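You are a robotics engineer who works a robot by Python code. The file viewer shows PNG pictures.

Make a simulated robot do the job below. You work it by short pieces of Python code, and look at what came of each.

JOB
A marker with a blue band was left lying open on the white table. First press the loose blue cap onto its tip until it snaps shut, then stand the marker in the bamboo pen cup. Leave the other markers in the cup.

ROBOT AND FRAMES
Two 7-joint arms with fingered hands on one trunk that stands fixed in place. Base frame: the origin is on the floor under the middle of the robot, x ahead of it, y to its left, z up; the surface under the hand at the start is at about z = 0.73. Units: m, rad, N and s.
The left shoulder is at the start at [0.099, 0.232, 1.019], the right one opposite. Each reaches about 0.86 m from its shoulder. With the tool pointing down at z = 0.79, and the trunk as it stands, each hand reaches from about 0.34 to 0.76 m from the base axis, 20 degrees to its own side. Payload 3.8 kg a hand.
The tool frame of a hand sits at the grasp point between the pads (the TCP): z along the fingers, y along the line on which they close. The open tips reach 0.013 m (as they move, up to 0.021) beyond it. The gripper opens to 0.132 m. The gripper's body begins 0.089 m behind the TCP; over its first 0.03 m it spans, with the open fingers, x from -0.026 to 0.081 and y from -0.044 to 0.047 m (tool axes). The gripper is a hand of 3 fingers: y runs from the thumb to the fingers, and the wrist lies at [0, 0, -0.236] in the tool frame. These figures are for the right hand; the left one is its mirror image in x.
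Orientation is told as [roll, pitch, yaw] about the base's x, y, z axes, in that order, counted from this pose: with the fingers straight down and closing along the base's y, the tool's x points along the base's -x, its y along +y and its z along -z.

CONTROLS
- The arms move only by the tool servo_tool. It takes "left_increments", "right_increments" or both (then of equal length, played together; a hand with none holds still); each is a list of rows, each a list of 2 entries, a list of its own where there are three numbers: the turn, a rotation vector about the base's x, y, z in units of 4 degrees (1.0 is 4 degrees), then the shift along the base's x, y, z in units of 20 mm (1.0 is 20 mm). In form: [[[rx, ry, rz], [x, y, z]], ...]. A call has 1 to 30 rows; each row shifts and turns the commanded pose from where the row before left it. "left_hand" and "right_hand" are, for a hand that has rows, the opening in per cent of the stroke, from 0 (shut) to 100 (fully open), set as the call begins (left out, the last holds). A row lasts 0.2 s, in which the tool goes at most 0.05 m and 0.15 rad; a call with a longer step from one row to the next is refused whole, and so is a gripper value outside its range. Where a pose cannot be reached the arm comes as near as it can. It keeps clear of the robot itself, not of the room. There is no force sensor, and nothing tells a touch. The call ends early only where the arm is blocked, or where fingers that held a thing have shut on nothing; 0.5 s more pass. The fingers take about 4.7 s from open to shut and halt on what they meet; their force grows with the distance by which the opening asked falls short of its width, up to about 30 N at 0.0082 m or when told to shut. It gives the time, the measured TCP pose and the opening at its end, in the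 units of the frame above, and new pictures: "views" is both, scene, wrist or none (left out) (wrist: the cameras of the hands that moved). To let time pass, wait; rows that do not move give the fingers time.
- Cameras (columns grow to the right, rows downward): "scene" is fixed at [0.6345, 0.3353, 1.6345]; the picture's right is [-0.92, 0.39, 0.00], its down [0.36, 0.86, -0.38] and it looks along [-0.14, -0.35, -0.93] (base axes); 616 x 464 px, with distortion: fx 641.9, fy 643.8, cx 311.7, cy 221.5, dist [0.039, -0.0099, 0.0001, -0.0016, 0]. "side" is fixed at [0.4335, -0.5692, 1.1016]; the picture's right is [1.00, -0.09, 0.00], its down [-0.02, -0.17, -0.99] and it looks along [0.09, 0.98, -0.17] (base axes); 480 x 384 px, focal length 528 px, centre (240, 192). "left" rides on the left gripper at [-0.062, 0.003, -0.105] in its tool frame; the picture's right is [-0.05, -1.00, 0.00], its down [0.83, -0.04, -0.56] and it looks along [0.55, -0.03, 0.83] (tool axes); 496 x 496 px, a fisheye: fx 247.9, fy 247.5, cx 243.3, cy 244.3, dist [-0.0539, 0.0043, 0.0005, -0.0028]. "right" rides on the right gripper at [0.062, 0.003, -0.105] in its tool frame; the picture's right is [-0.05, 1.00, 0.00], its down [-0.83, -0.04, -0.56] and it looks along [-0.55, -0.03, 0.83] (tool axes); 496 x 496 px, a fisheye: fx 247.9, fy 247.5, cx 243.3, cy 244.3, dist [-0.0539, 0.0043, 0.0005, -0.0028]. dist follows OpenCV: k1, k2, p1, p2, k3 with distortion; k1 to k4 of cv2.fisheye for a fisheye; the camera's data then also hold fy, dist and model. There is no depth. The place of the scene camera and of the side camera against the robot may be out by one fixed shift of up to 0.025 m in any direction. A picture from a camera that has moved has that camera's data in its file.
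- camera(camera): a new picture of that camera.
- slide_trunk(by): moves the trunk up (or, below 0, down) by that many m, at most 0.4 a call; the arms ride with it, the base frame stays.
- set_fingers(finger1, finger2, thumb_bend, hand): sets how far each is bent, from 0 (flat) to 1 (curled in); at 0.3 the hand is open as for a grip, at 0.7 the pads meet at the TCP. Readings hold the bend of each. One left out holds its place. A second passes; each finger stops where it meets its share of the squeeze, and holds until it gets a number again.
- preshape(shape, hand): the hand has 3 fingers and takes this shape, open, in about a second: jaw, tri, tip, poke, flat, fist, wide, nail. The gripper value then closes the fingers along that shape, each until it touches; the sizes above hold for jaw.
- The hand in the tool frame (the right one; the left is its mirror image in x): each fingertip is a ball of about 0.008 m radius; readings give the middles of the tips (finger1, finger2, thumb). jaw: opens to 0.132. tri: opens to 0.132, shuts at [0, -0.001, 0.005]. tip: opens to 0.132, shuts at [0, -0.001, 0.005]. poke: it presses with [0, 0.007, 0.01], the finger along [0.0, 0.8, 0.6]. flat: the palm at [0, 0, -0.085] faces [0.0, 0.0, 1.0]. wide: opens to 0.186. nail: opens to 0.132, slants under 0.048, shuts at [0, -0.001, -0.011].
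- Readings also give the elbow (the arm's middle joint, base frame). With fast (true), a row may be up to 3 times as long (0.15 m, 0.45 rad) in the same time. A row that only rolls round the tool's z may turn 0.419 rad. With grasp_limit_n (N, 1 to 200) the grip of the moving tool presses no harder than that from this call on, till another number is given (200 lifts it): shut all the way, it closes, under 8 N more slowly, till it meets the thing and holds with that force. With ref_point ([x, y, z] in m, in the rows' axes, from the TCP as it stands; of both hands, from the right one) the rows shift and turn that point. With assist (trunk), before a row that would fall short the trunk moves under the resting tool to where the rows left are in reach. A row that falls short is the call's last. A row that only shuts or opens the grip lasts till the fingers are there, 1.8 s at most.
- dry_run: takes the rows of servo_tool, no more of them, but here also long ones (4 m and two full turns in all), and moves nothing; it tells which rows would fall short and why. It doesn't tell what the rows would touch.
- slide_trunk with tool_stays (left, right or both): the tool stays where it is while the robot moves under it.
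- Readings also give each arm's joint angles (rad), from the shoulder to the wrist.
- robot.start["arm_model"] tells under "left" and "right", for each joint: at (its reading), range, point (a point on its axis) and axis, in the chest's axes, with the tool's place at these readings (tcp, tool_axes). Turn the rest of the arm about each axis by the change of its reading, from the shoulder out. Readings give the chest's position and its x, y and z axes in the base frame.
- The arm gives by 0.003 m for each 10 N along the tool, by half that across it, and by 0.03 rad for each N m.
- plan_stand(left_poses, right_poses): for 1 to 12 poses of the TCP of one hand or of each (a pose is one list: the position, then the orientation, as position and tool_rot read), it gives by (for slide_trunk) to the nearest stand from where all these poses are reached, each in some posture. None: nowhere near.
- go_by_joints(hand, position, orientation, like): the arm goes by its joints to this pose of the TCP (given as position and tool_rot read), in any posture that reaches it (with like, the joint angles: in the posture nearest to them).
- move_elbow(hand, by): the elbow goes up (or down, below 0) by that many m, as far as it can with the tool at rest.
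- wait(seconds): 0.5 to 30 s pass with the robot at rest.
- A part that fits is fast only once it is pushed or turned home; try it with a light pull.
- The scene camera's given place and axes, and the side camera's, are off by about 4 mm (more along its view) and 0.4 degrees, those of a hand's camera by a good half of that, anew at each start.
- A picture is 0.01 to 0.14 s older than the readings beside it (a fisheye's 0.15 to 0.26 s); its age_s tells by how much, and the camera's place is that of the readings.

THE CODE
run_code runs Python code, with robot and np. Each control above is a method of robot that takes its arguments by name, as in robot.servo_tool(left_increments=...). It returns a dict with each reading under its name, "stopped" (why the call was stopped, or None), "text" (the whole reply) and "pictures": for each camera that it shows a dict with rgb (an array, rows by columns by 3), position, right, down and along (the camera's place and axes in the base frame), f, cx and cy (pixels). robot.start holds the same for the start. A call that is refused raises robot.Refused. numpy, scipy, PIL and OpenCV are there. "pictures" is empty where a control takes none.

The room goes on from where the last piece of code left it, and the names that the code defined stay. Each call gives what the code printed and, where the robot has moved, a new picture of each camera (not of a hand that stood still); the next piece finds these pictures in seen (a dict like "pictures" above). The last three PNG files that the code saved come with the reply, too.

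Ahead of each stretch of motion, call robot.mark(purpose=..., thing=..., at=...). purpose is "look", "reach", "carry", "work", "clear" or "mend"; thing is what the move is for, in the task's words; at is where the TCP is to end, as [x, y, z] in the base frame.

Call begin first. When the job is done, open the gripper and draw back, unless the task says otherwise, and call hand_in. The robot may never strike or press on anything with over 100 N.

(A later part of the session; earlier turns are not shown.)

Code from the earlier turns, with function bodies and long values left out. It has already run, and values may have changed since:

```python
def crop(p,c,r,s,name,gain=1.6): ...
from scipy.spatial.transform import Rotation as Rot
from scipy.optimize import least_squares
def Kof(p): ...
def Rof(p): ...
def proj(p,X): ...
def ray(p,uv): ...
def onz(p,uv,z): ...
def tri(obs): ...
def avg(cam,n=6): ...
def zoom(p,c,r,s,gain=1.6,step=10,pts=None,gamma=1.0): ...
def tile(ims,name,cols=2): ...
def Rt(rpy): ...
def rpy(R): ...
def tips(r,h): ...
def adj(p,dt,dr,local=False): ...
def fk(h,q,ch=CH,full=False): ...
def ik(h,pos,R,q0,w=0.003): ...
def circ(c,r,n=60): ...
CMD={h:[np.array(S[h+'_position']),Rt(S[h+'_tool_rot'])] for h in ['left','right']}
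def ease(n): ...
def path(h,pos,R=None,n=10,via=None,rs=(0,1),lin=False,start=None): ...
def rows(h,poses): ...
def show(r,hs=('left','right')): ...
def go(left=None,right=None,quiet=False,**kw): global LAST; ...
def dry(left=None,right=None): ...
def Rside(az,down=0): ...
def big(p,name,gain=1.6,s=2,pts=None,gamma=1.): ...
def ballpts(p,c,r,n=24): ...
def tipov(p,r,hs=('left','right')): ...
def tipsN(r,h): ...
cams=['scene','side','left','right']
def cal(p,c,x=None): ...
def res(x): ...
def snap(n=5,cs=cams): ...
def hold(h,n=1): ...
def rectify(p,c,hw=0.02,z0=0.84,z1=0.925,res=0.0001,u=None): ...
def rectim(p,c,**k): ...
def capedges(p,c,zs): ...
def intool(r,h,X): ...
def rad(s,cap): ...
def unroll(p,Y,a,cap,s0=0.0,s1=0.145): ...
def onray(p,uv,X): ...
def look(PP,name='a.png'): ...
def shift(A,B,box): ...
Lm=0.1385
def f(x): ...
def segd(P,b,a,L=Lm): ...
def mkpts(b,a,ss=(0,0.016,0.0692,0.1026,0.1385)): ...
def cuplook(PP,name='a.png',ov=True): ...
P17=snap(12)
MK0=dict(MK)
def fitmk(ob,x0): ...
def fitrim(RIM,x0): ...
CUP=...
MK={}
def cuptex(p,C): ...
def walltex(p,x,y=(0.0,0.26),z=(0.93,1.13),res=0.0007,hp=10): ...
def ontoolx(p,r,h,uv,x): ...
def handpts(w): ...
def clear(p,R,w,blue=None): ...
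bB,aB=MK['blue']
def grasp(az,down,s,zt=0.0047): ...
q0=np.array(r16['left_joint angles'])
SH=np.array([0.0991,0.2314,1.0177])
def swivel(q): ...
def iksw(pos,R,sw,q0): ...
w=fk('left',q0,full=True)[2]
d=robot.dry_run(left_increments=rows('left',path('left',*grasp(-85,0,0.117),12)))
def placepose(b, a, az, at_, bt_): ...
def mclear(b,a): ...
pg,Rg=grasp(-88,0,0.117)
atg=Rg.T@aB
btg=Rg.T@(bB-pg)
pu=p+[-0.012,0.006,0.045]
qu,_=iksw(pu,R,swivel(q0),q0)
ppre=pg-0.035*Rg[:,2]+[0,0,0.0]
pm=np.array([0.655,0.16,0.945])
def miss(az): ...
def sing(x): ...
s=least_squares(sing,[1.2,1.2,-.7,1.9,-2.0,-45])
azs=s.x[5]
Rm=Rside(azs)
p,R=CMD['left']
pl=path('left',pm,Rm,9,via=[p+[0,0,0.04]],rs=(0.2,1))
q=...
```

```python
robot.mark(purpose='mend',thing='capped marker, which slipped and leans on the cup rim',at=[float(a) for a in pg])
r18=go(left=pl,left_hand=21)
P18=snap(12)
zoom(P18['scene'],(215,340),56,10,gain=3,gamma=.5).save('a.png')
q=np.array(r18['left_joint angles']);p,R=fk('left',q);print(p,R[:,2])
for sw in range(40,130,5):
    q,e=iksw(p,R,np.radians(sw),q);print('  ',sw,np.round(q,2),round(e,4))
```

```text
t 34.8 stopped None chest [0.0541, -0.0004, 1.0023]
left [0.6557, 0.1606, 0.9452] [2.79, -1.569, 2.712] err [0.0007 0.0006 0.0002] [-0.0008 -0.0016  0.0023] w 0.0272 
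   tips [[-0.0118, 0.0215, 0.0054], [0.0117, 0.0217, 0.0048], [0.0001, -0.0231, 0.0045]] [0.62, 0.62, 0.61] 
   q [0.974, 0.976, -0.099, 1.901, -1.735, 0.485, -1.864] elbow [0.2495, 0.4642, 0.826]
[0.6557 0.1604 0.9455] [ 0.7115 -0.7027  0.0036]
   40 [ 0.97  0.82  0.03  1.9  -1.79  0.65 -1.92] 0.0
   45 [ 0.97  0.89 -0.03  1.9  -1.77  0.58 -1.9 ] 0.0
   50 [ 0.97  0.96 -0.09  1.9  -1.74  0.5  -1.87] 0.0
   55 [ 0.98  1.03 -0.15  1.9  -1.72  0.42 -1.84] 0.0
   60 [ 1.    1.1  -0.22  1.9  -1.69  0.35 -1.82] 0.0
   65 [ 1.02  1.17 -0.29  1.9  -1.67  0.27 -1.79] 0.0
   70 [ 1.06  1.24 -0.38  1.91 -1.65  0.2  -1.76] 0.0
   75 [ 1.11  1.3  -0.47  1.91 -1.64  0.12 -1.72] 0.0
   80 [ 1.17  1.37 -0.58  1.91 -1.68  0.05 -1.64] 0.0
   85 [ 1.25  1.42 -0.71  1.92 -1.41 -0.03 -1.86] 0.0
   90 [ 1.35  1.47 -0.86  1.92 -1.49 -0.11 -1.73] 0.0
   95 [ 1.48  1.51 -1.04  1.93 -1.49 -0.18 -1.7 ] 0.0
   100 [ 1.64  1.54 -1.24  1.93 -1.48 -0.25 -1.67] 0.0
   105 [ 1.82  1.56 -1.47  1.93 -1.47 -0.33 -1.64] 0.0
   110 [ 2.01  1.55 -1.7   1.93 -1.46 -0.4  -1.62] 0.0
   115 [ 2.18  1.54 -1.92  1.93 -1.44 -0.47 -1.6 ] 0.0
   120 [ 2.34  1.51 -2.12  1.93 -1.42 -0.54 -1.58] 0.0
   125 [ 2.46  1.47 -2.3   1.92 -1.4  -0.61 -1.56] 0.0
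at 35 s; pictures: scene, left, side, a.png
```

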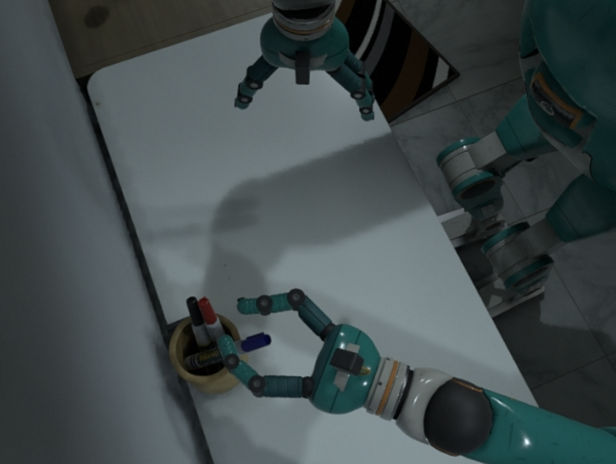

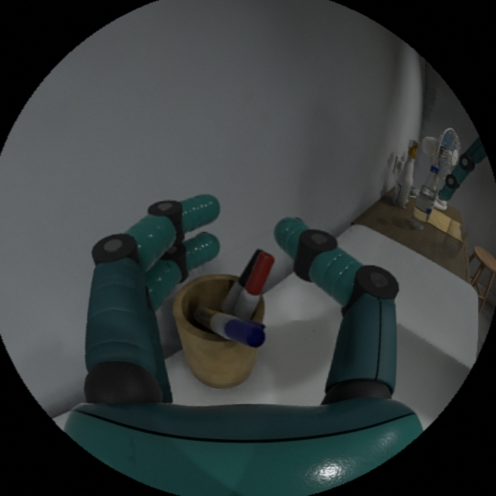

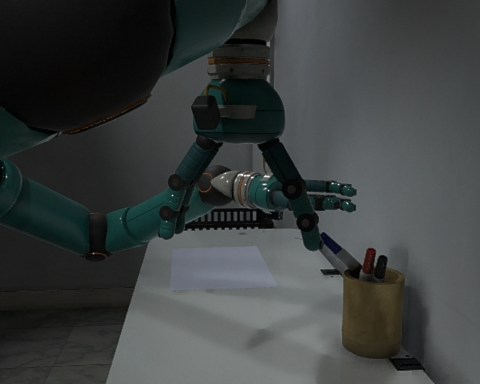

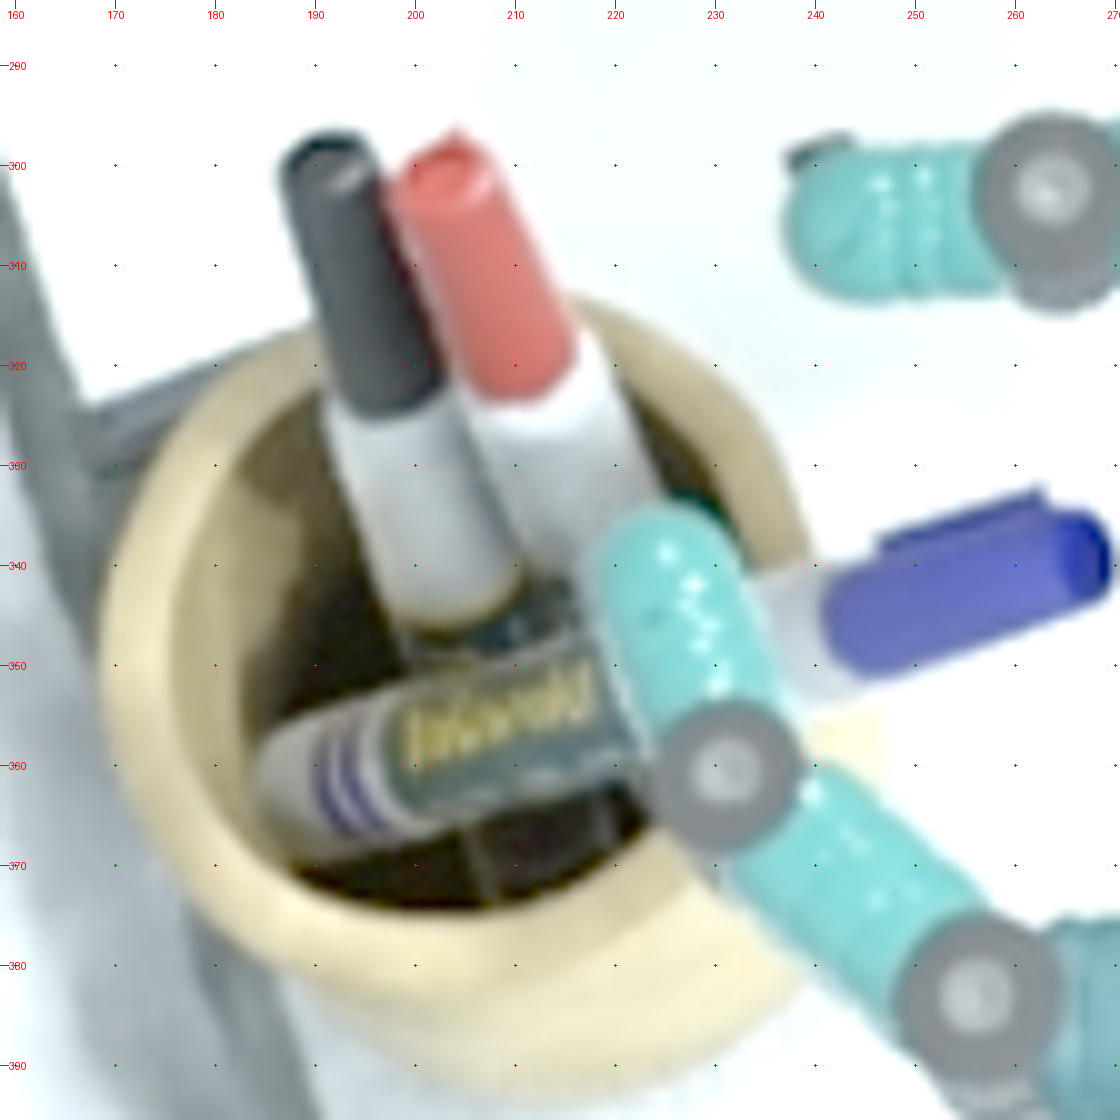

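```python
r19=robot.move_elbow(hand='left',by=0.26);show(r19,['left']);print(r19['text'].splitlines()[-1]);print(np.degrees(swivel(r19['left_joint angles'])))
```

```text
t 36.0 stopped None chest [0.0541, -0.0005, 1.0023]
left [0.6556, 0.1611, 0.9456] [2.92, -1.565, 2.584] err [0.0006 0.0011 0.0006] [-0.0031 -0.0049  0.0043] w 0.0272 
   tips [[-0.0118, 0.0215, 0.0054], [0.0117, 0.0217, 0.0048], [0.0001, -0.0231, 0.0045]] [0.62, 0.62, 0.61] 
   q [1.197, 1.389, -0.632, 1.915, -1.745, 0.01, -1.548] elbow [0.2553, 0.5174, 0.9428]
chest axes: [[0.8439, 0.0001, -0.5365], [0.0, 1.0, 0.0001], [0.5365, -0.0001, 0.8439]]
82.13204703673645
at 36 s; pictures: scene, left, side
```

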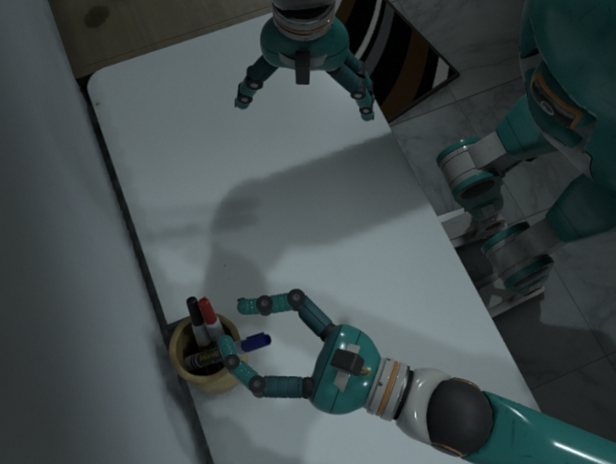

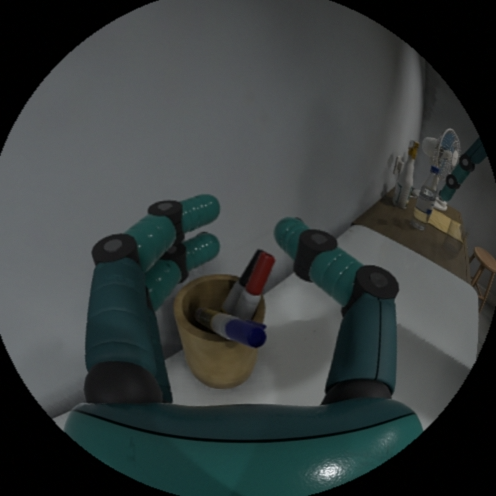

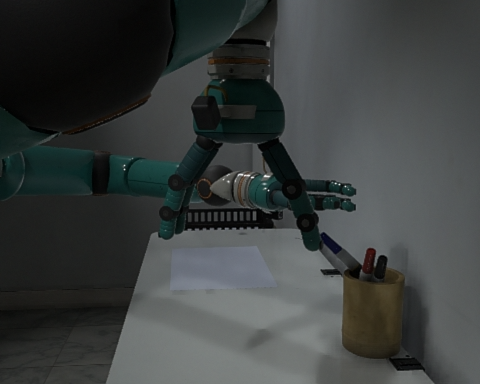

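```python
q1=np.array(r19['left_joint angles'])
pg,Rg=grasp(-90,0,0.117)
for pw,sw in [([0.61,0.205,0.94],110),([0.61,0.205,0.925],118)]:
    pw=np.array(pw)
    qg,e=iksw(pw,Rg,np.radians(sw),np.array([1.94,1.18,-1.84,1.04,-2.62,-1.32,-1.29]));print(sw,qg,e)
    for t in np.linspace(0,1,11):
        a,Ra,pts=fk('left',q1*(1-t)+qg*t,full=True);print(a,clear(a,Ra,0.03,MK['blue']))
```

```text
110 [ 1.9199  1.3453 -1.6375  1.1519 -2.8156 -1.3856 -1.1266] 4.952862812630147e-14
[0.6552 0.16   0.9452] {'cup': (84.6, 'f20'), 'wall': (82.3, 'f20'), 'red': (66.5, 'th0'), 'black': (83.1, 'th0'), 'blue': (43.0, 'f20')}
[0.6751 0.1697 0.9582] {'cup': (99.7, 'f20'), 'wall': (61.6, 'f20'), 'red': (72.9, 'th0'), 'black': (87.5, 'th0'), 'blue': (45.6, 'th1')}
[0.6877 0.1766 0.9705] {'cup': (104.8, 'stub'), 'wall': (48.1, 'f20'), 'red': (82.5, 'th0'), 'black': (96.5, 'th0'), 'blue': (46.2, 'th2')}
[0.6935 0.1803 0.9808] {'cup': (105.8, 'stub'), 'wall': (41.4, 'f20'), 'red': (88.6, 'th1'), 'black': (103.0, 'th1'), 'blue': (48.3, 'th2')}
[0.693  0.1812 0.9881] {'cup': (108.3, 'stub'), 'wall': (40.5, 'f21'), 'red': (92.7, 'th1'), 'black': (107.0, 'th1'), 'blue': (49.4, 'th2')}
[0.6872 0.1802 0.9912] {'cup': (110.9, 'th2'), 'wall': (44.3, 'f21'), 'red': (94.3, 'th1'), 'black': (109.0, 'th1'), 'blue': (47.9, 'th2')}
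[0.677  0.1788 0.9895] {'cup': (108.5, 'th2'), 'wall': (52.5, 'f21'), 'red': (94.4, 'th1'), 'black': (110.0, 'th1'), 'blue': (43.9, 'th2')}
[0.6632 0.1788 0.9827] {'cup': (106.1, 'th2'), 'wall': (64.2, 'f21'), 'red': (94.9, 'th0'), 'black': (110.6, 'th0'), 'blue': (40.6, 'th2')}
[0.647  0.182  0.9713] {'cup': (105.1, 'th1'), 'wall': (75.2, 'f22'), 'red': (95.8, 'th0'), 'black': (112.5, 'th0'), 'blue': (38.9, 'th1')}
[0.629  0.1903 0.9564] {'cup': (104.9, 'th1'), 'wall': (87.7, 'f22'), 'red': (103.8, 'th0'), 'black': (121.0, 'f20'), 'blue': (38.4, 'th0')}
[0.61  0.205 0.94 ] {'cup': (108.2, 'th0'), 'wall': (101.6, 'f22'), 'red': (110.7, 'f20'), 'black': (127.0, 'f20'), 'blue': (44.0, 'th0')}
118 [ 2.002   1.3187 -1.8353  1.1373 -2.7054 -1.4173 -1.2196] 1.720432331492501e-08
[0.6552 0.16   0.9452] {'cup': (84.6, 'f20'), 'wall': (82.3, 'f20'), 'red': (66.5, 'th0'), 'black': (83.1, 'th0'), 'blue': (43.0, 'f20')}
[0.675  0.1671 0.9525] {'cup': (93.7, 'f20'), 'wall': (61.7, 'f20'), 'red': (67.0, 'th0'), 'black': (81.9, 'th0'), 'blue': (41.2, 'th1')}
[0.688  0.1718 0.9594] {'cup': (96.2, 'stub'), 'wall': (47.8, 'f20'), 'red': (71.3, 'th0'), 'black': (85.2, 'th0'), 'blue': (36.4, 'th2')}
[0.6945 0.1741 0.9651] {'cup': (93.1, 'stub'), 'wall': (40.5, 'f20'), 'red': (73.1, 'th1'), 'black': (87.7, 'th0'), 'blue': (33.5, 'th2')}
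[0.6948 0.1742 0.9686] {'cup': (92.4, 'stub'), 'wall': (38.7, 'f21'), 'red': (73.7, 'th1'), 'black': (88.5, 'th1'), 'blue': (30.7, 'th2')}
[0.6896 0.1731 0.9692] {'cup': (90.2, 'th2'), 'wall': (41.9, 'f21'), 'red': (73.5, 'th1'), 'black': (88.7, 'th0'), 'blue': (26.6, 'th2')}
[0.6797 0.1723 0.9662] {'cup': (86.9, 'th2'), 'wall': (49.7, 'f21'), 'red': (73.6, 'th0'), 'black': (89.1, 'th0'), 'blue': (21.4, 'th2')}
[0.6659 0.1733 0.9595] {'cup': (85.4, 'th1'), 'wall': (61.5, 'f21'), 'red': (74.3, 'th0'), 'black': (90.3, 'th0'), 'blue': (19.3, 'th1')}
[0.6491 0.1781 0.9496] {'cup': (85.7, 'th1'), 'wall': (73.2, 'f22'), 'red': (79.5, 'th0'), 'black': (96.6, 'th0'), 'blue': (18.9, 'th1')}
[0.6302 0.1882 0.9375] {'cup': (89.0, 'th0'), 'wall': (86.5, 'f22'), 'red': (92.2, 'f20'), 'black': (107.6, 'f20'), 'blue': (22.4, 'th0')}
[0.61  0.205 0.925] {'cup': (96.6, 'f20'), 'wall': (101.6, 'f22'), 'red': (103.9, 'f20'), 'black': (120.1, 'f20'), 'blue': (35.8, 'f20')}
at 36 s; pictures: none, as the robot has not moved
```

```python
Rw=Rot.from_rotvec(0.28*Rot.from_matrix(Rg@Rm.T).as_rotvec()).as_matrix()@Rm
pw=np.array([0.642,0.173,0.944])
qg,e=iksw(pw,Rw,np.radians(108),np.array([1.9,1.5,-1.6,1.7,-2.2,-0.5,-1.1]));print(qg,e)
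ok=e<1e-5 and qg[5]<0 and abs(qg[4])<2.75
for t in np.linspace(0,1,7):
    a,Ra=fk('left',q1*(1-t)+qg*t);c=clear(a,Ra,0.03,MK['blue']);print(a,c);ok&=min(v[0] for v in c.values())>25
if ok:
    r20=robot.go_by_joints(hand='left',position=[float(a) for a in pw],orientation=[float(a) for a in rpy(Rw)],like=[float(a) for a in qg])
    CMD['left']=[pw,Rw];show(r20,['left']);print(np.degrees(swivel(r20['left_joint angles'])))
    P20=snap(10)
    tile([zoom(P20['scene'],(222,340),57,7,gain=3,gamma=.5),zoom(P20['side'],(355,265),50,8,gamma=.6),zoom(P20['left'],proj(P20['left'],[0.68,0.14,0.85])[0],66,6,gain=2,gamma=.5),zoom(P20['right'],(198,345),44,9,gamma=.6)],'a.png')
```

```text
[ 1.8236  1.5495 -1.5346  1.7589 -2.2439 -0.5764 -1.1054] 3.4133722027069336e-10
[0.6552 0.16   0.9452] {'cup': (84.6, 'f20'), 'wall': (82.3, 'f20'), 'red': (66.5, 'th0'), 'black': (83.1, 'th0'), 'blue': (43.0, 'f20')}
[0.6602 0.1553 0.9466] {'cup': (86.7, 'f20'), 'wall': (76.6, 'f20'), 'red': (62.7, 'th0'), 'black': (78.9, 'th0'), 'blue': (46.5, 'th1')}
[0.6623 0.1532 0.948 ] {'cup': (89.1, 'f20'), 'wall': (73.5, 'f21'), 'red': (61.6, 'th0'), 'black': (77.6, 'th0'), 'blue': (45.4, 'th1')}
[0.6615 0.1539 0.9488] {'cup': (91.2, 'f20'), 'wall': (73.0, 'f21'), 'red': (62.7, 'th0'), 'black': (78.8, 'th0'), 'blue': (43.6, 'th1')}
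[0.6578 0.1573 0.9486] {'cup': (92.3, 'f20'), 'wall': (75.2, 'f21'), 'red': (65.8, 'th0'), 'black': (82.2, 'th0'), 'blue': (41.4, 'th1')}
[0.6512 0.1637 0.9471] {'cup': (91.6, 'f20'), 'wall': (80.0, 'f21'), 'red': (71.3, 'th0'), 'black': (88.3, 'th0'), 'blue': (39.1, 'th1')}
[0.642 0.173 0.944] {'cup': (90.1, 'f20'), 'wall': (87.7, 'f21'), 'red': (80.2, 'th0'), 'black': (95.8, 'f20'), 'blue': (35.6, 'th0')}
t 38.1 stopped None chest [0.0541, -0.0004, 1.002]
left [0.6418, 0.1727, 0.944] [1.879, -1.339, -2.865] err [-0.0002 -0.0003  0.    ] [-0.004 -0.002  0.006] w 0.0272 
   tips [[-0.0118, 0.0215, 0.0054], [0.0117, 0.0217, 0.0048], [0.0001, -0.0231, 0.0045]] [0.62, 0.62, 0.61] 
   q [1.758, 1.55, -1.45, 1.766, -2.264, -0.555, -1.096] elbow [0.2693, 0.5112, 1.0293]
106.10232369735816
at 38 s; pictures: scene, left, side, a.png
```

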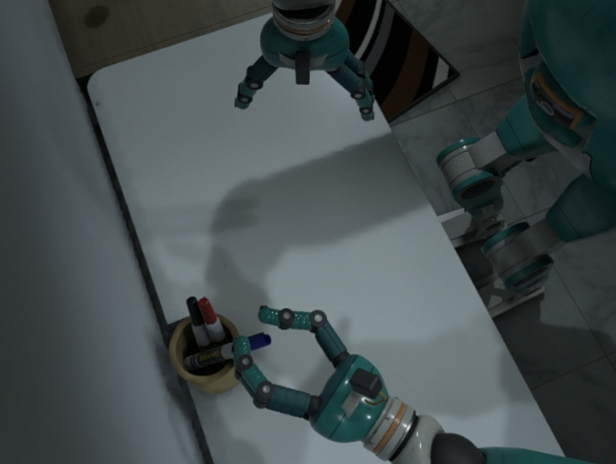

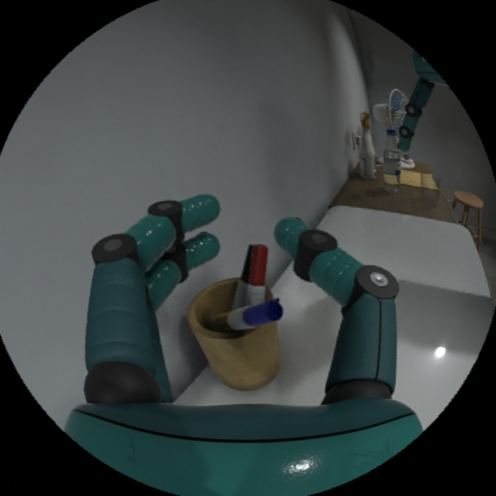

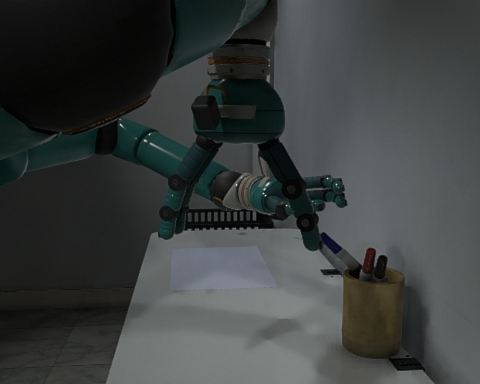

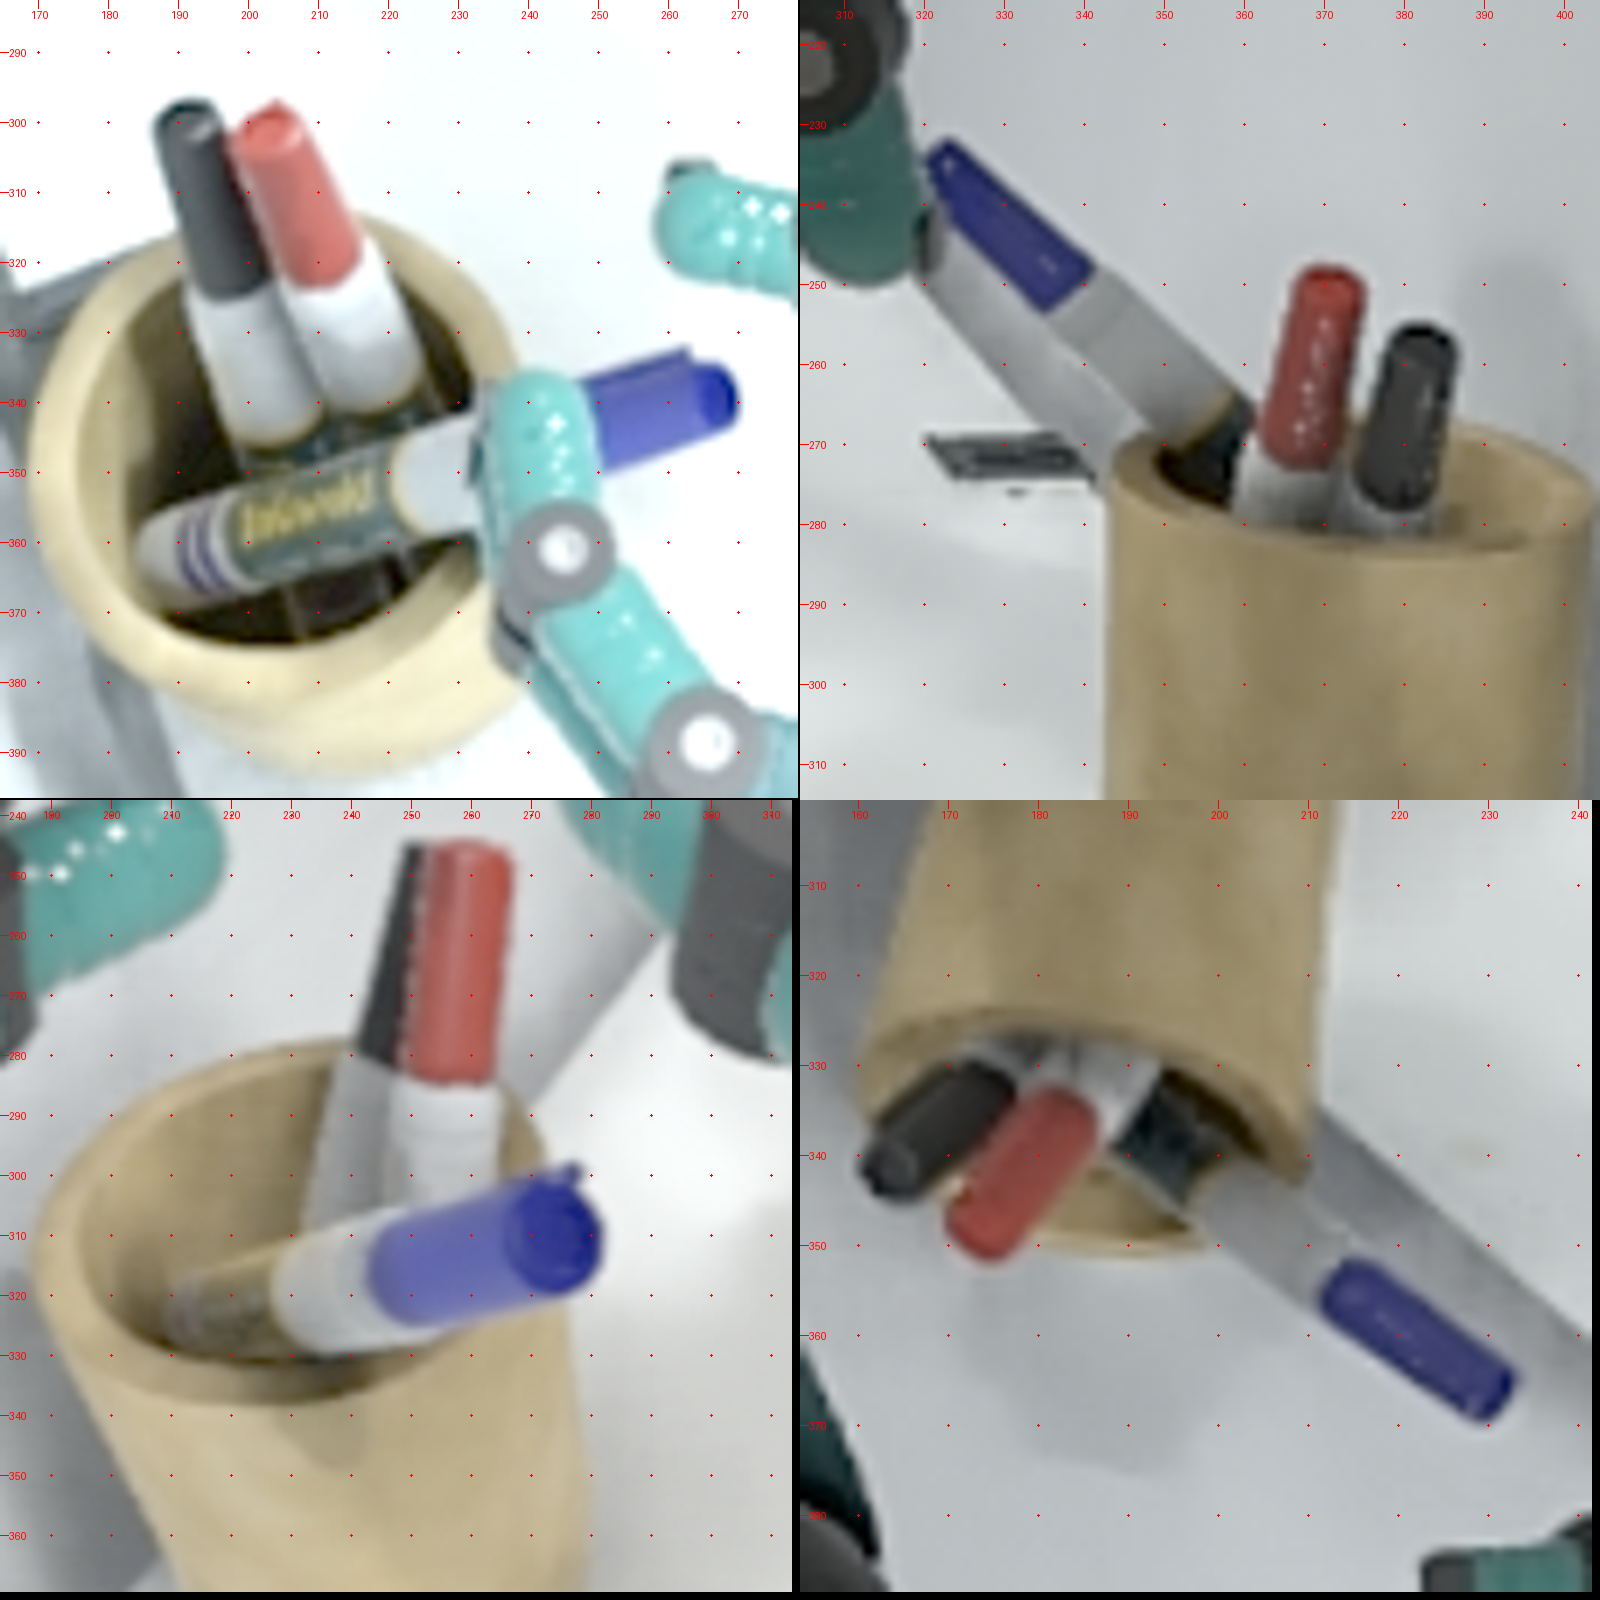

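```python
sc,sd,l2,rt=[P20[c] for c in cams];lf=P17['left']
MK['blue']=fitmk([(Lm,sc,(266.5,339.2)),(Lm,lf,(255.5,370)),(Lm,l2,(273.7,310.3)),(Lm,rt,(231,367.3)),(Lm,sd,(320.8,234.5)),(0.1026,sc,(245,345.3)),(0.1026,sd,(338,250.5)),(0.1026,lf,(232,344)),(0.1026,l2,(251.5,315.5)),(0.1026,rt,(214,354.5)),(0.0692,sc,(225,351.5)),(0.0692,sd,(355,267.3)),(0.0692,lf,(219,329.5)),(0.0692,l2,(235.7,319.5)),(0.0692,rt,(199.5,343.5)),(0.016,sc,(196.5,360)),(0,lf,(205,312.5)),(0.016,l2,(218,323.5))],[0.73,0.15,0.795,-1,0])
MK['red']=fitmk([(Lm,sc,(203,301.5)),(Lm,sd,(370.7,249.7)),(Lm,rt,(173.7,348.3)),(Lm,l2,(260,246)),(0.1026,sc,(210,319)),(0.1026,l2,(256,281.5)),(0.1026,sd,(367.3,269.5)),(0.1026,lf,(272.5,286)),(0.1026,rt,(182.5,335.5)),(0.0692,lf,(250,321)),(0.0692,sc,(217.3,336))],[0.70,0.16,0.77,0,-.5])
MK['black']=fitmk([(Lm,sc,(191.3,299.5)),(Lm,sd,(382.2,258)),(Lm,rt,(163.3,341.5)),(0.1026,sc,(197,321.3)),(0.1026,sd,(378.8,274.5)),(0.1026,lf,(263,273)),(0.1026,rt,(173,332)),(0.0692,lf,(237,308)),(0.0692,sc,(203.5,340.5)),(0.01,sc,(212.8,368))],[0.70,0.16,0.765,0,-.5])
for k,(b,a) in MK.items():print(k,'butt rel',b[:2]-CUP[:2],np.linalg.norm(b[:2]-CUP[:2]),'at rim',(b+a*(CUP[2]-b[2])/a[2])[:2]-CUP[:2])
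bB,aB=MK['blue']
pg,Rg=grasp(-90,-3,0.116);print(pg,np.degrees(np.arcsin(Rg[:,2]@aB)))
ppre=pg+0.012*aB-0.006*Rg[:,2]
pl=path('left',ppre,Rg,15,via=[[0.615,0.20,0.935],pg+0.05*aB-0.015*Rg[:,2]],rs=(0,.72))
for a,Ra in pl:print(a,clear(a,Ra,0.027,MK['blue']))
dry(pl+path('left',pg,Rg,3,start=pl[-1]))
```

```text
butt [0.731  0.1422 0.7997] axis [-0.7137  0.2165  0.6662] tilt 48.2 top [0.6322 0.1722 0.8919] 
  res mm [ 0.9 -0.1  0.2 -0.6  0.1  0.4 -1.5 -1.1 -0.1  0.2  0.7  0.5  1.   1.3 -0.5 -1.1 -0.3  0.6 -0.6  0.2  1.8  0.   0.7 -0.5 -0.4 -1.3  0.3  0.1  0.8  1.   1.8
  0.4 -0.5 -1.2  1.6 -0.6]
butt [0.6899 0.1563 0.7606] axis [-0.0428 -0.3961  0.9172] tilt 23.5 top [0.684  0.1014 0.8876] 
  res mm [ 1.2 -0.8  0.3 -0.  -0.9  0.8  0.3 -0.6  1.1  0.3 -0.1  0.9  0.4  0.5 -0.9  0.3 -1.2  0.7 -0.3  1.1 -0.5 -0.9]
butt [0.711  0.1596 0.7595] axis [-0.0991 -0.4881  0.8672] tilt 29.9 top [0.6973 0.092  0.8796] 
  res mm [ 0.4  0.2  0.7 -1.1 -0.5  1.5  1.1 -0.8  1.3  1.1 -0.3  2.4 -1.   1.   1.6  1.  -0.1 -1.8 -0.4  2.2]
blue butt rel [0.0279 0.0028] 0.028072502851670365 at rim [-0.0143  0.0156]
red butt rel [-0.0132  0.0169] 0.021435326650279703 at rim [-0.0169 -0.017 ]
black butt rel [0.008  0.0202] 0.021666705882033184 at rim [-0.0011 -0.0246]
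[0.6482 0.172  0.8767] -10.445426024783744
[0.6411 0.1739 0.9437] {'cup': (89.8, 'f20'), 'wall': (89.4, 'f21'), 'red': (81.0, 'th0'), 'black': (96.5, 'f20'), 'blue': (35.3, 'th0')}
[0.6386 0.1763 0.9427] {'cup': (90.0, 'f20'), 'wall': (91.1, 'f21'), 'red': (83.3, 'f20'), 'black': (98.6, 'f20'), 'blue': (34.1, 'th0')}
[0.6349 0.1799 0.941 ] {'cup': (90.2, 'f20'), 'wall': (93.7, 'f21'), 'red': (86.0, 'f20'), 'black': (101.5, 'f20'), 'blue': (32.3, 'th0')}
[0.6306 0.1841 0.9382] {'cup': (90.1, 'f20'), 'wall': (96.6, 'f21'), 'red': (88.9, 'f20'), 'black': (104.5, 'f20'), 'blue': (30.2, 'th0')}
[0.6264 0.188  0.9344] {'cup': (89.4, 'f20'), 'wall': (98.3, 'f22'), 'red': (91.1, 'f20'), 'black': (106.9, 'f20'), 'blue': (28.0, 'th0')}
[0.623  0.1911 0.9294] {'cup': (87.6, 'f20'), 'wall': (98.2, 'f22'), 'red': (92.0, 'f20'), 'black': (108.0, 'f20'), 'blue': (25.7, 'th0')}
[0.6209 0.193  0.9234] {'cup': (84.5, 'f20'), 'wall': (97.0, 'f22'), 'red': (91.2, 'f20'), 'black': (107.2, 'f20'), 'blue': (23.0, 'th0')}
[0.6206 0.1934 0.9167] {'cup': (80.0, 'f20'), 'wall': (94.7, 'f22'), 'red': (88.4, 'f20'), 'black': (104.4, 'f20'), 'blue': (19.7, 'th0')}
[0.6219 0.1925 0.9097] {'cup': (74.3, 'f20'), 'wall': (91.2, 'f22'), 'red': (83.9, 'f20'), 'black': (99.8, 'f20'), 'blue': (15.8, 'th0')}
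[0.6248 0.1905 0.9029] {'cup': (67.6, 'f20'), 'wall': (87.4, 'f22'), 'red': (78.3, 'f20'), 'black': (94.0, 'f20'), 'blue': (11.9, 'th0')}
[0.6286 0.1879 0.8967] {'cup': (60.1, 'f20'), 'wall': (83.6, 'f22'), 'red': (72.4, 'f20'), 'black': (87.7, 'f20'), 'blue': (8.7, 'th0')}
[0.6327 0.1851 0.8915] {'cup': (53.5, 'f20'), 'wall': (79.5, 'f22'), 'red': (66.7, 'f20'), 'black': (81.5, 'f20'), 'blue': (6.8, 'th0')}
[0.6363 0.1828 0.8876] {'cup': (48.3, 'th0'), 'wall': (75.9, 'f22'), 'red': (62.0, 'f20'), 'black': (76.5, 'f20'), 'blue': (6.4, 'th0')}
[0.6388 0.1812 0.8852] {'cup': (44.6, 'th0'), 'wall': (73.4, 'f22'), 'red': (59.0, 'f20'), 'black': (73.2, 'f20'), 'blue': (6.3, 'th0')}
[0.6397 0.1806 0.8844] {'cup': (43.3, 'th0'), 'wall': (72.5, 'f22'), 'red': (57.9, 'f20'), 'black': (72.0, 'f20'), 'blue': (6.2, 'th0')}
left_increments max step 0.11481981558849605 0.007745320011145635
every row is in reach
left fingertips at the last pose, as now bent (base frame): [[0.655, 0.168, 0.901], [0.672, 0.168, 0.885], [0.632, 0.167, 0.86]]
at 38 s; pictures: scene, side
```

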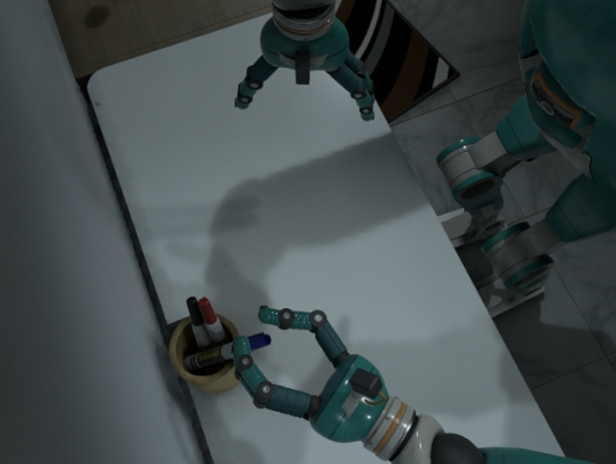

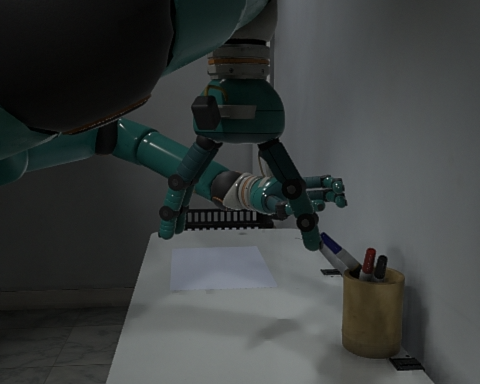

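```python
robot.mark(purpose='mend',thing='capped marker, which slipped and leans on the cup rim',at=[float(a) for a in pg])
r21=go(left=pl)
P21=snap(10)
def grip4(PP,X=None,name='a.png',c=None):
    c=CMD['left'][0] if c is None else c
    tile([zoom(PP[cam],proj(PP[cam],c)[0],r_,s_,gamma=.6,pts=None if X is None else proj(PP[cam],X)) for cam,r_,s_ in [('scene',50,8),('side',40,10),('left',100,4),('right',40,10)]],name)
grip4(P21,np.r_[mkpts(bB,aB),tipsN(r21,'left')])
```

```text
t 41.6 stopped None chest [0.054, -0.0004, 1.0025]
left [0.6395, 0.1812, 0.884] [1.639, -0.761, 3.094] err [-0.0002  0.0006 -0.0004] [ 0.003   0.0035 -0.0007] w 0.0272 
   tips [[-0.0118, 0.0215, 0.0054], [0.0117, 0.0217, 0.0048], [0.0001, -0.0231, 0.0045]] [0.62, 0.62, 0.61] 
   q [1.909, 1.127, -1.836, 0.915, -2.618, -1.489, -1.278] elbow [0.3662, 0.4233, 0.9947]
at 42 s; pictures: scene, left, side, a.png
```

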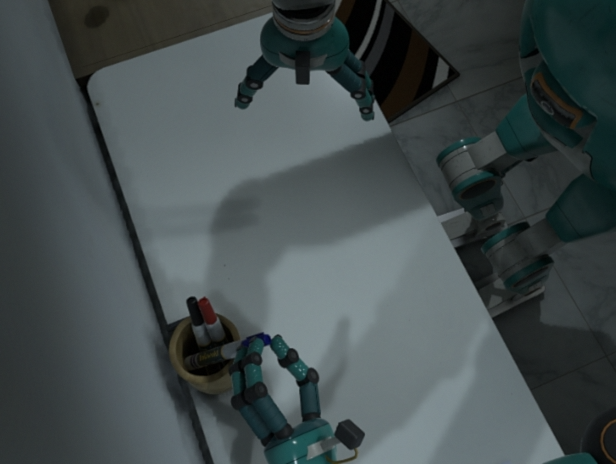

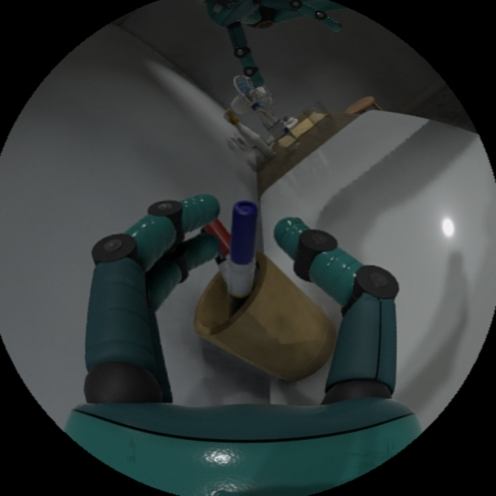

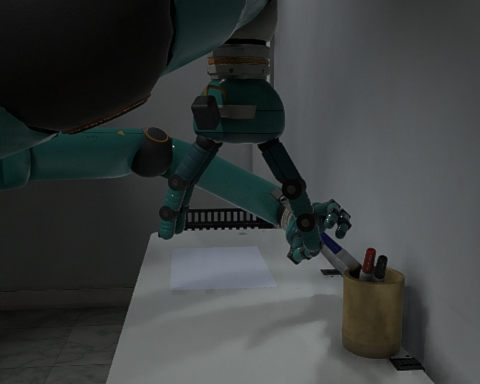

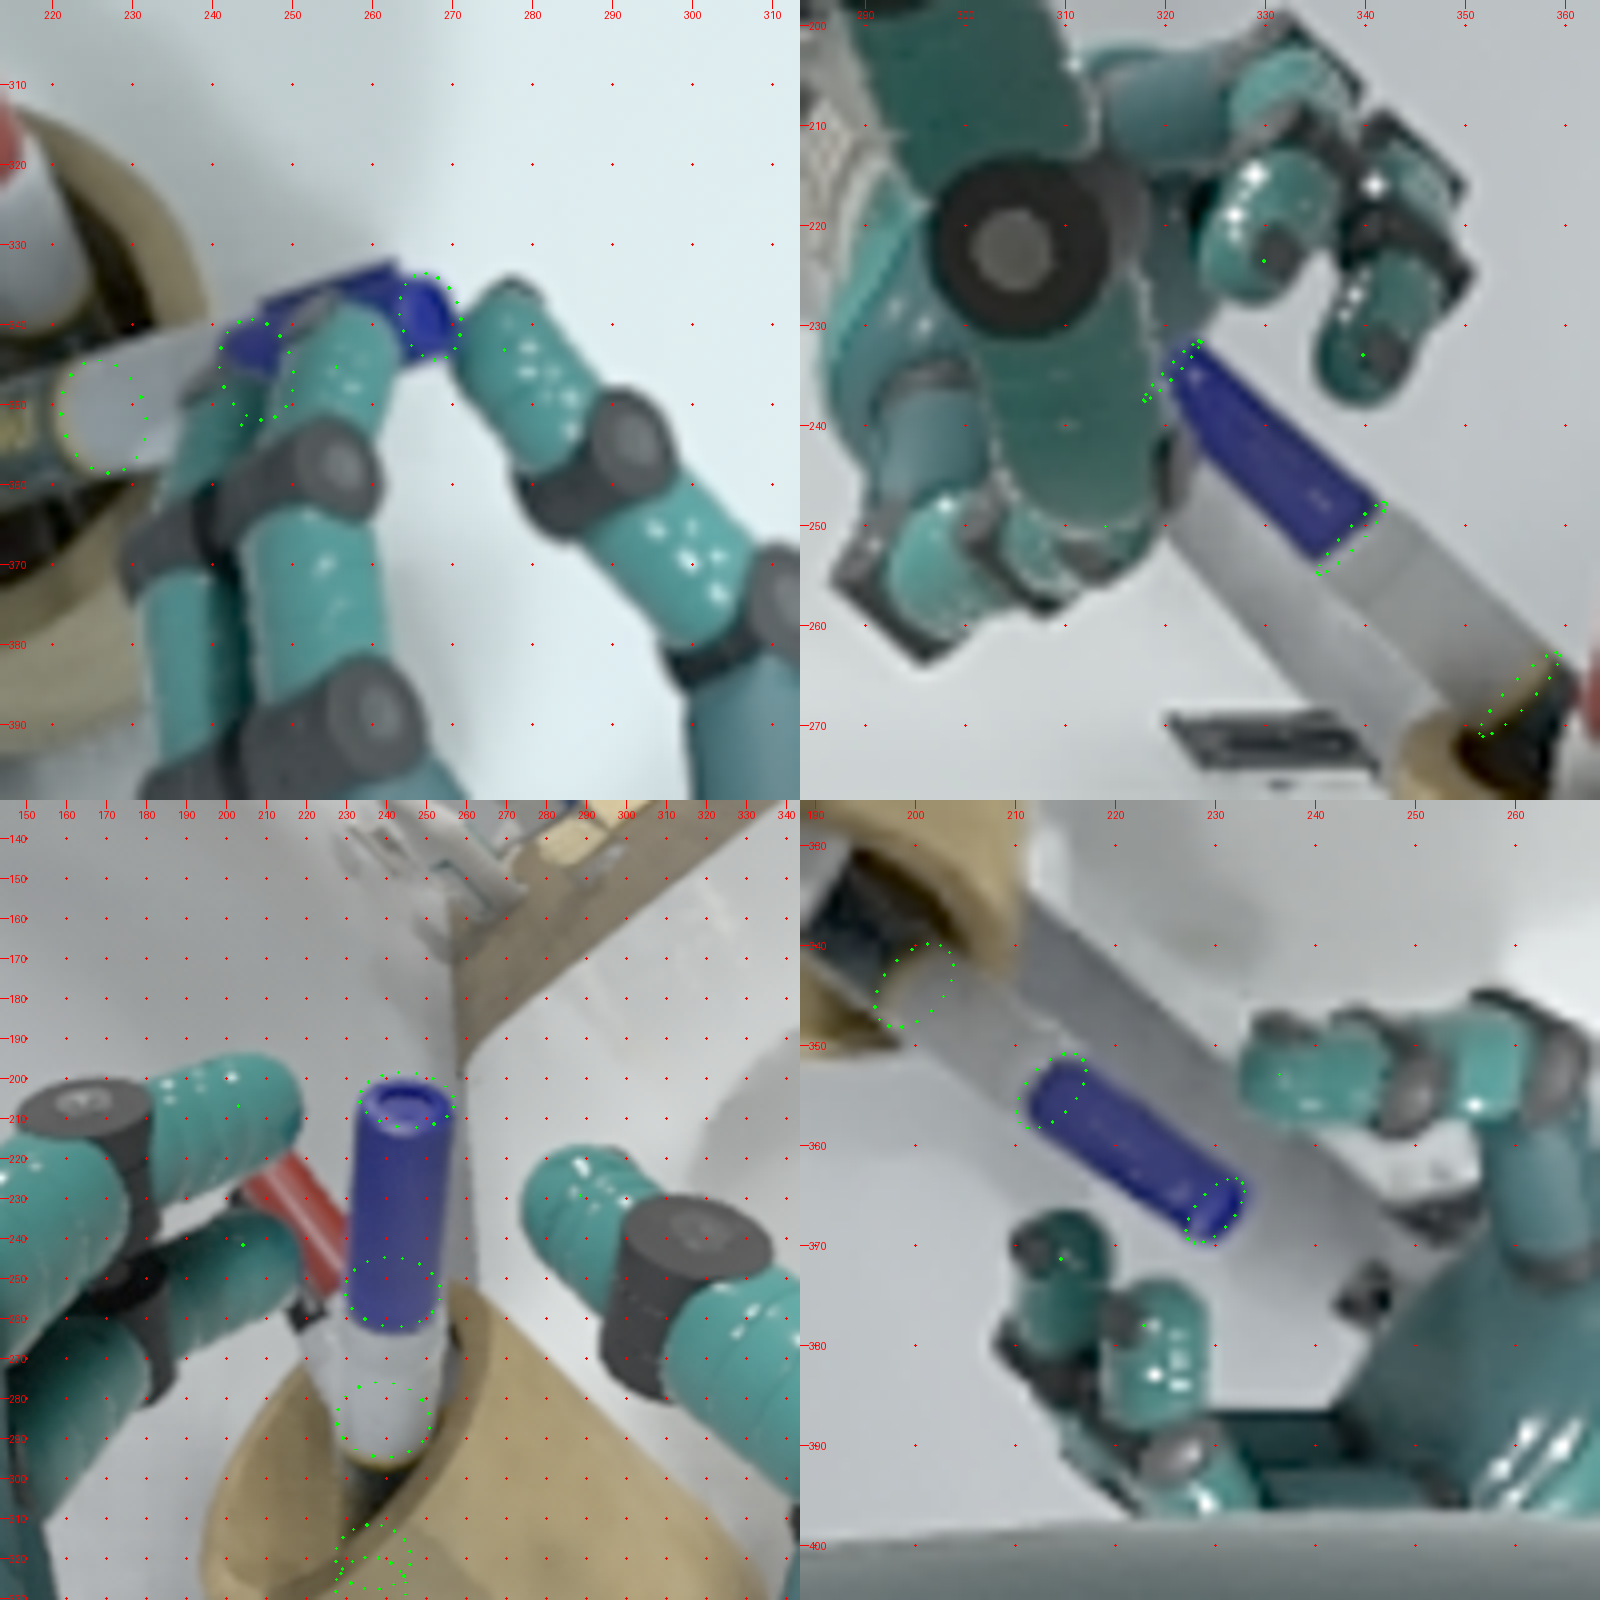

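```python
pg2=pg+0.0017*Rg[:,1]-0.0005*Rg[:,2]
r22=go(left=path('left',pg2,Rg,4),left_hand=15)
P22=snap(6)
grip4(P22,np.r_[mkpts(bB,aB),tipsN(r22,'left')],'a.png')
r23=go(left=hold('left',1),left_hand=0,grasp_limit_n=6)
P23=snap(10)
grip4(P23,np.r_[mkpts(bB,aB),tipsN(r23,'left')],'b.png',c=bB+0.085*aB)
```

```text
t 42.8 stopped None chest [0.0541, -0.0004, 1.0025]
left [0.6493, 0.1734, 0.8776] [1.639, -0.758, 3.093] err [-0.0001  0.0008 -0.0003] [ 0.0028  0.0005 -0.0017] w 0.0199 
   tips [[-0.0114, 0.0178, 0.0051], [0.012, 0.0175, 0.0048], [0.0006, -0.0193, 0.0041]] [0.64, 0.64, 0.64] 
   q [1.895, 1.07, -1.829, 0.833, -2.615, -1.51, -1.265] elbow [0.3742, 0.4084, 0.9841]
t 43.9 stopped None chest [0.0541, -0.0004, 1.0025]
left [0.6493, 0.1735, 0.8776] [1.64, -0.761, 3.094] err [-0.0001  0.0009 -0.0003] [ 0.0023  0.0035 -0.    ] w 0.0097 
   tips [[-0.0118, 0.0129, 0.0048], [0.0122, 0.0141, 0.0068], [0.0, -0.014, 0.004]] [0.67, 0.66, 0.67] 
   q [1.895, 1.07, -1.829, 0.834, -2.613, -1.508, -1.265] elbow [0.3742, 0.4084, 0.9841]
at 44 s; pictures: scene, left, side, a.png, b.png
```

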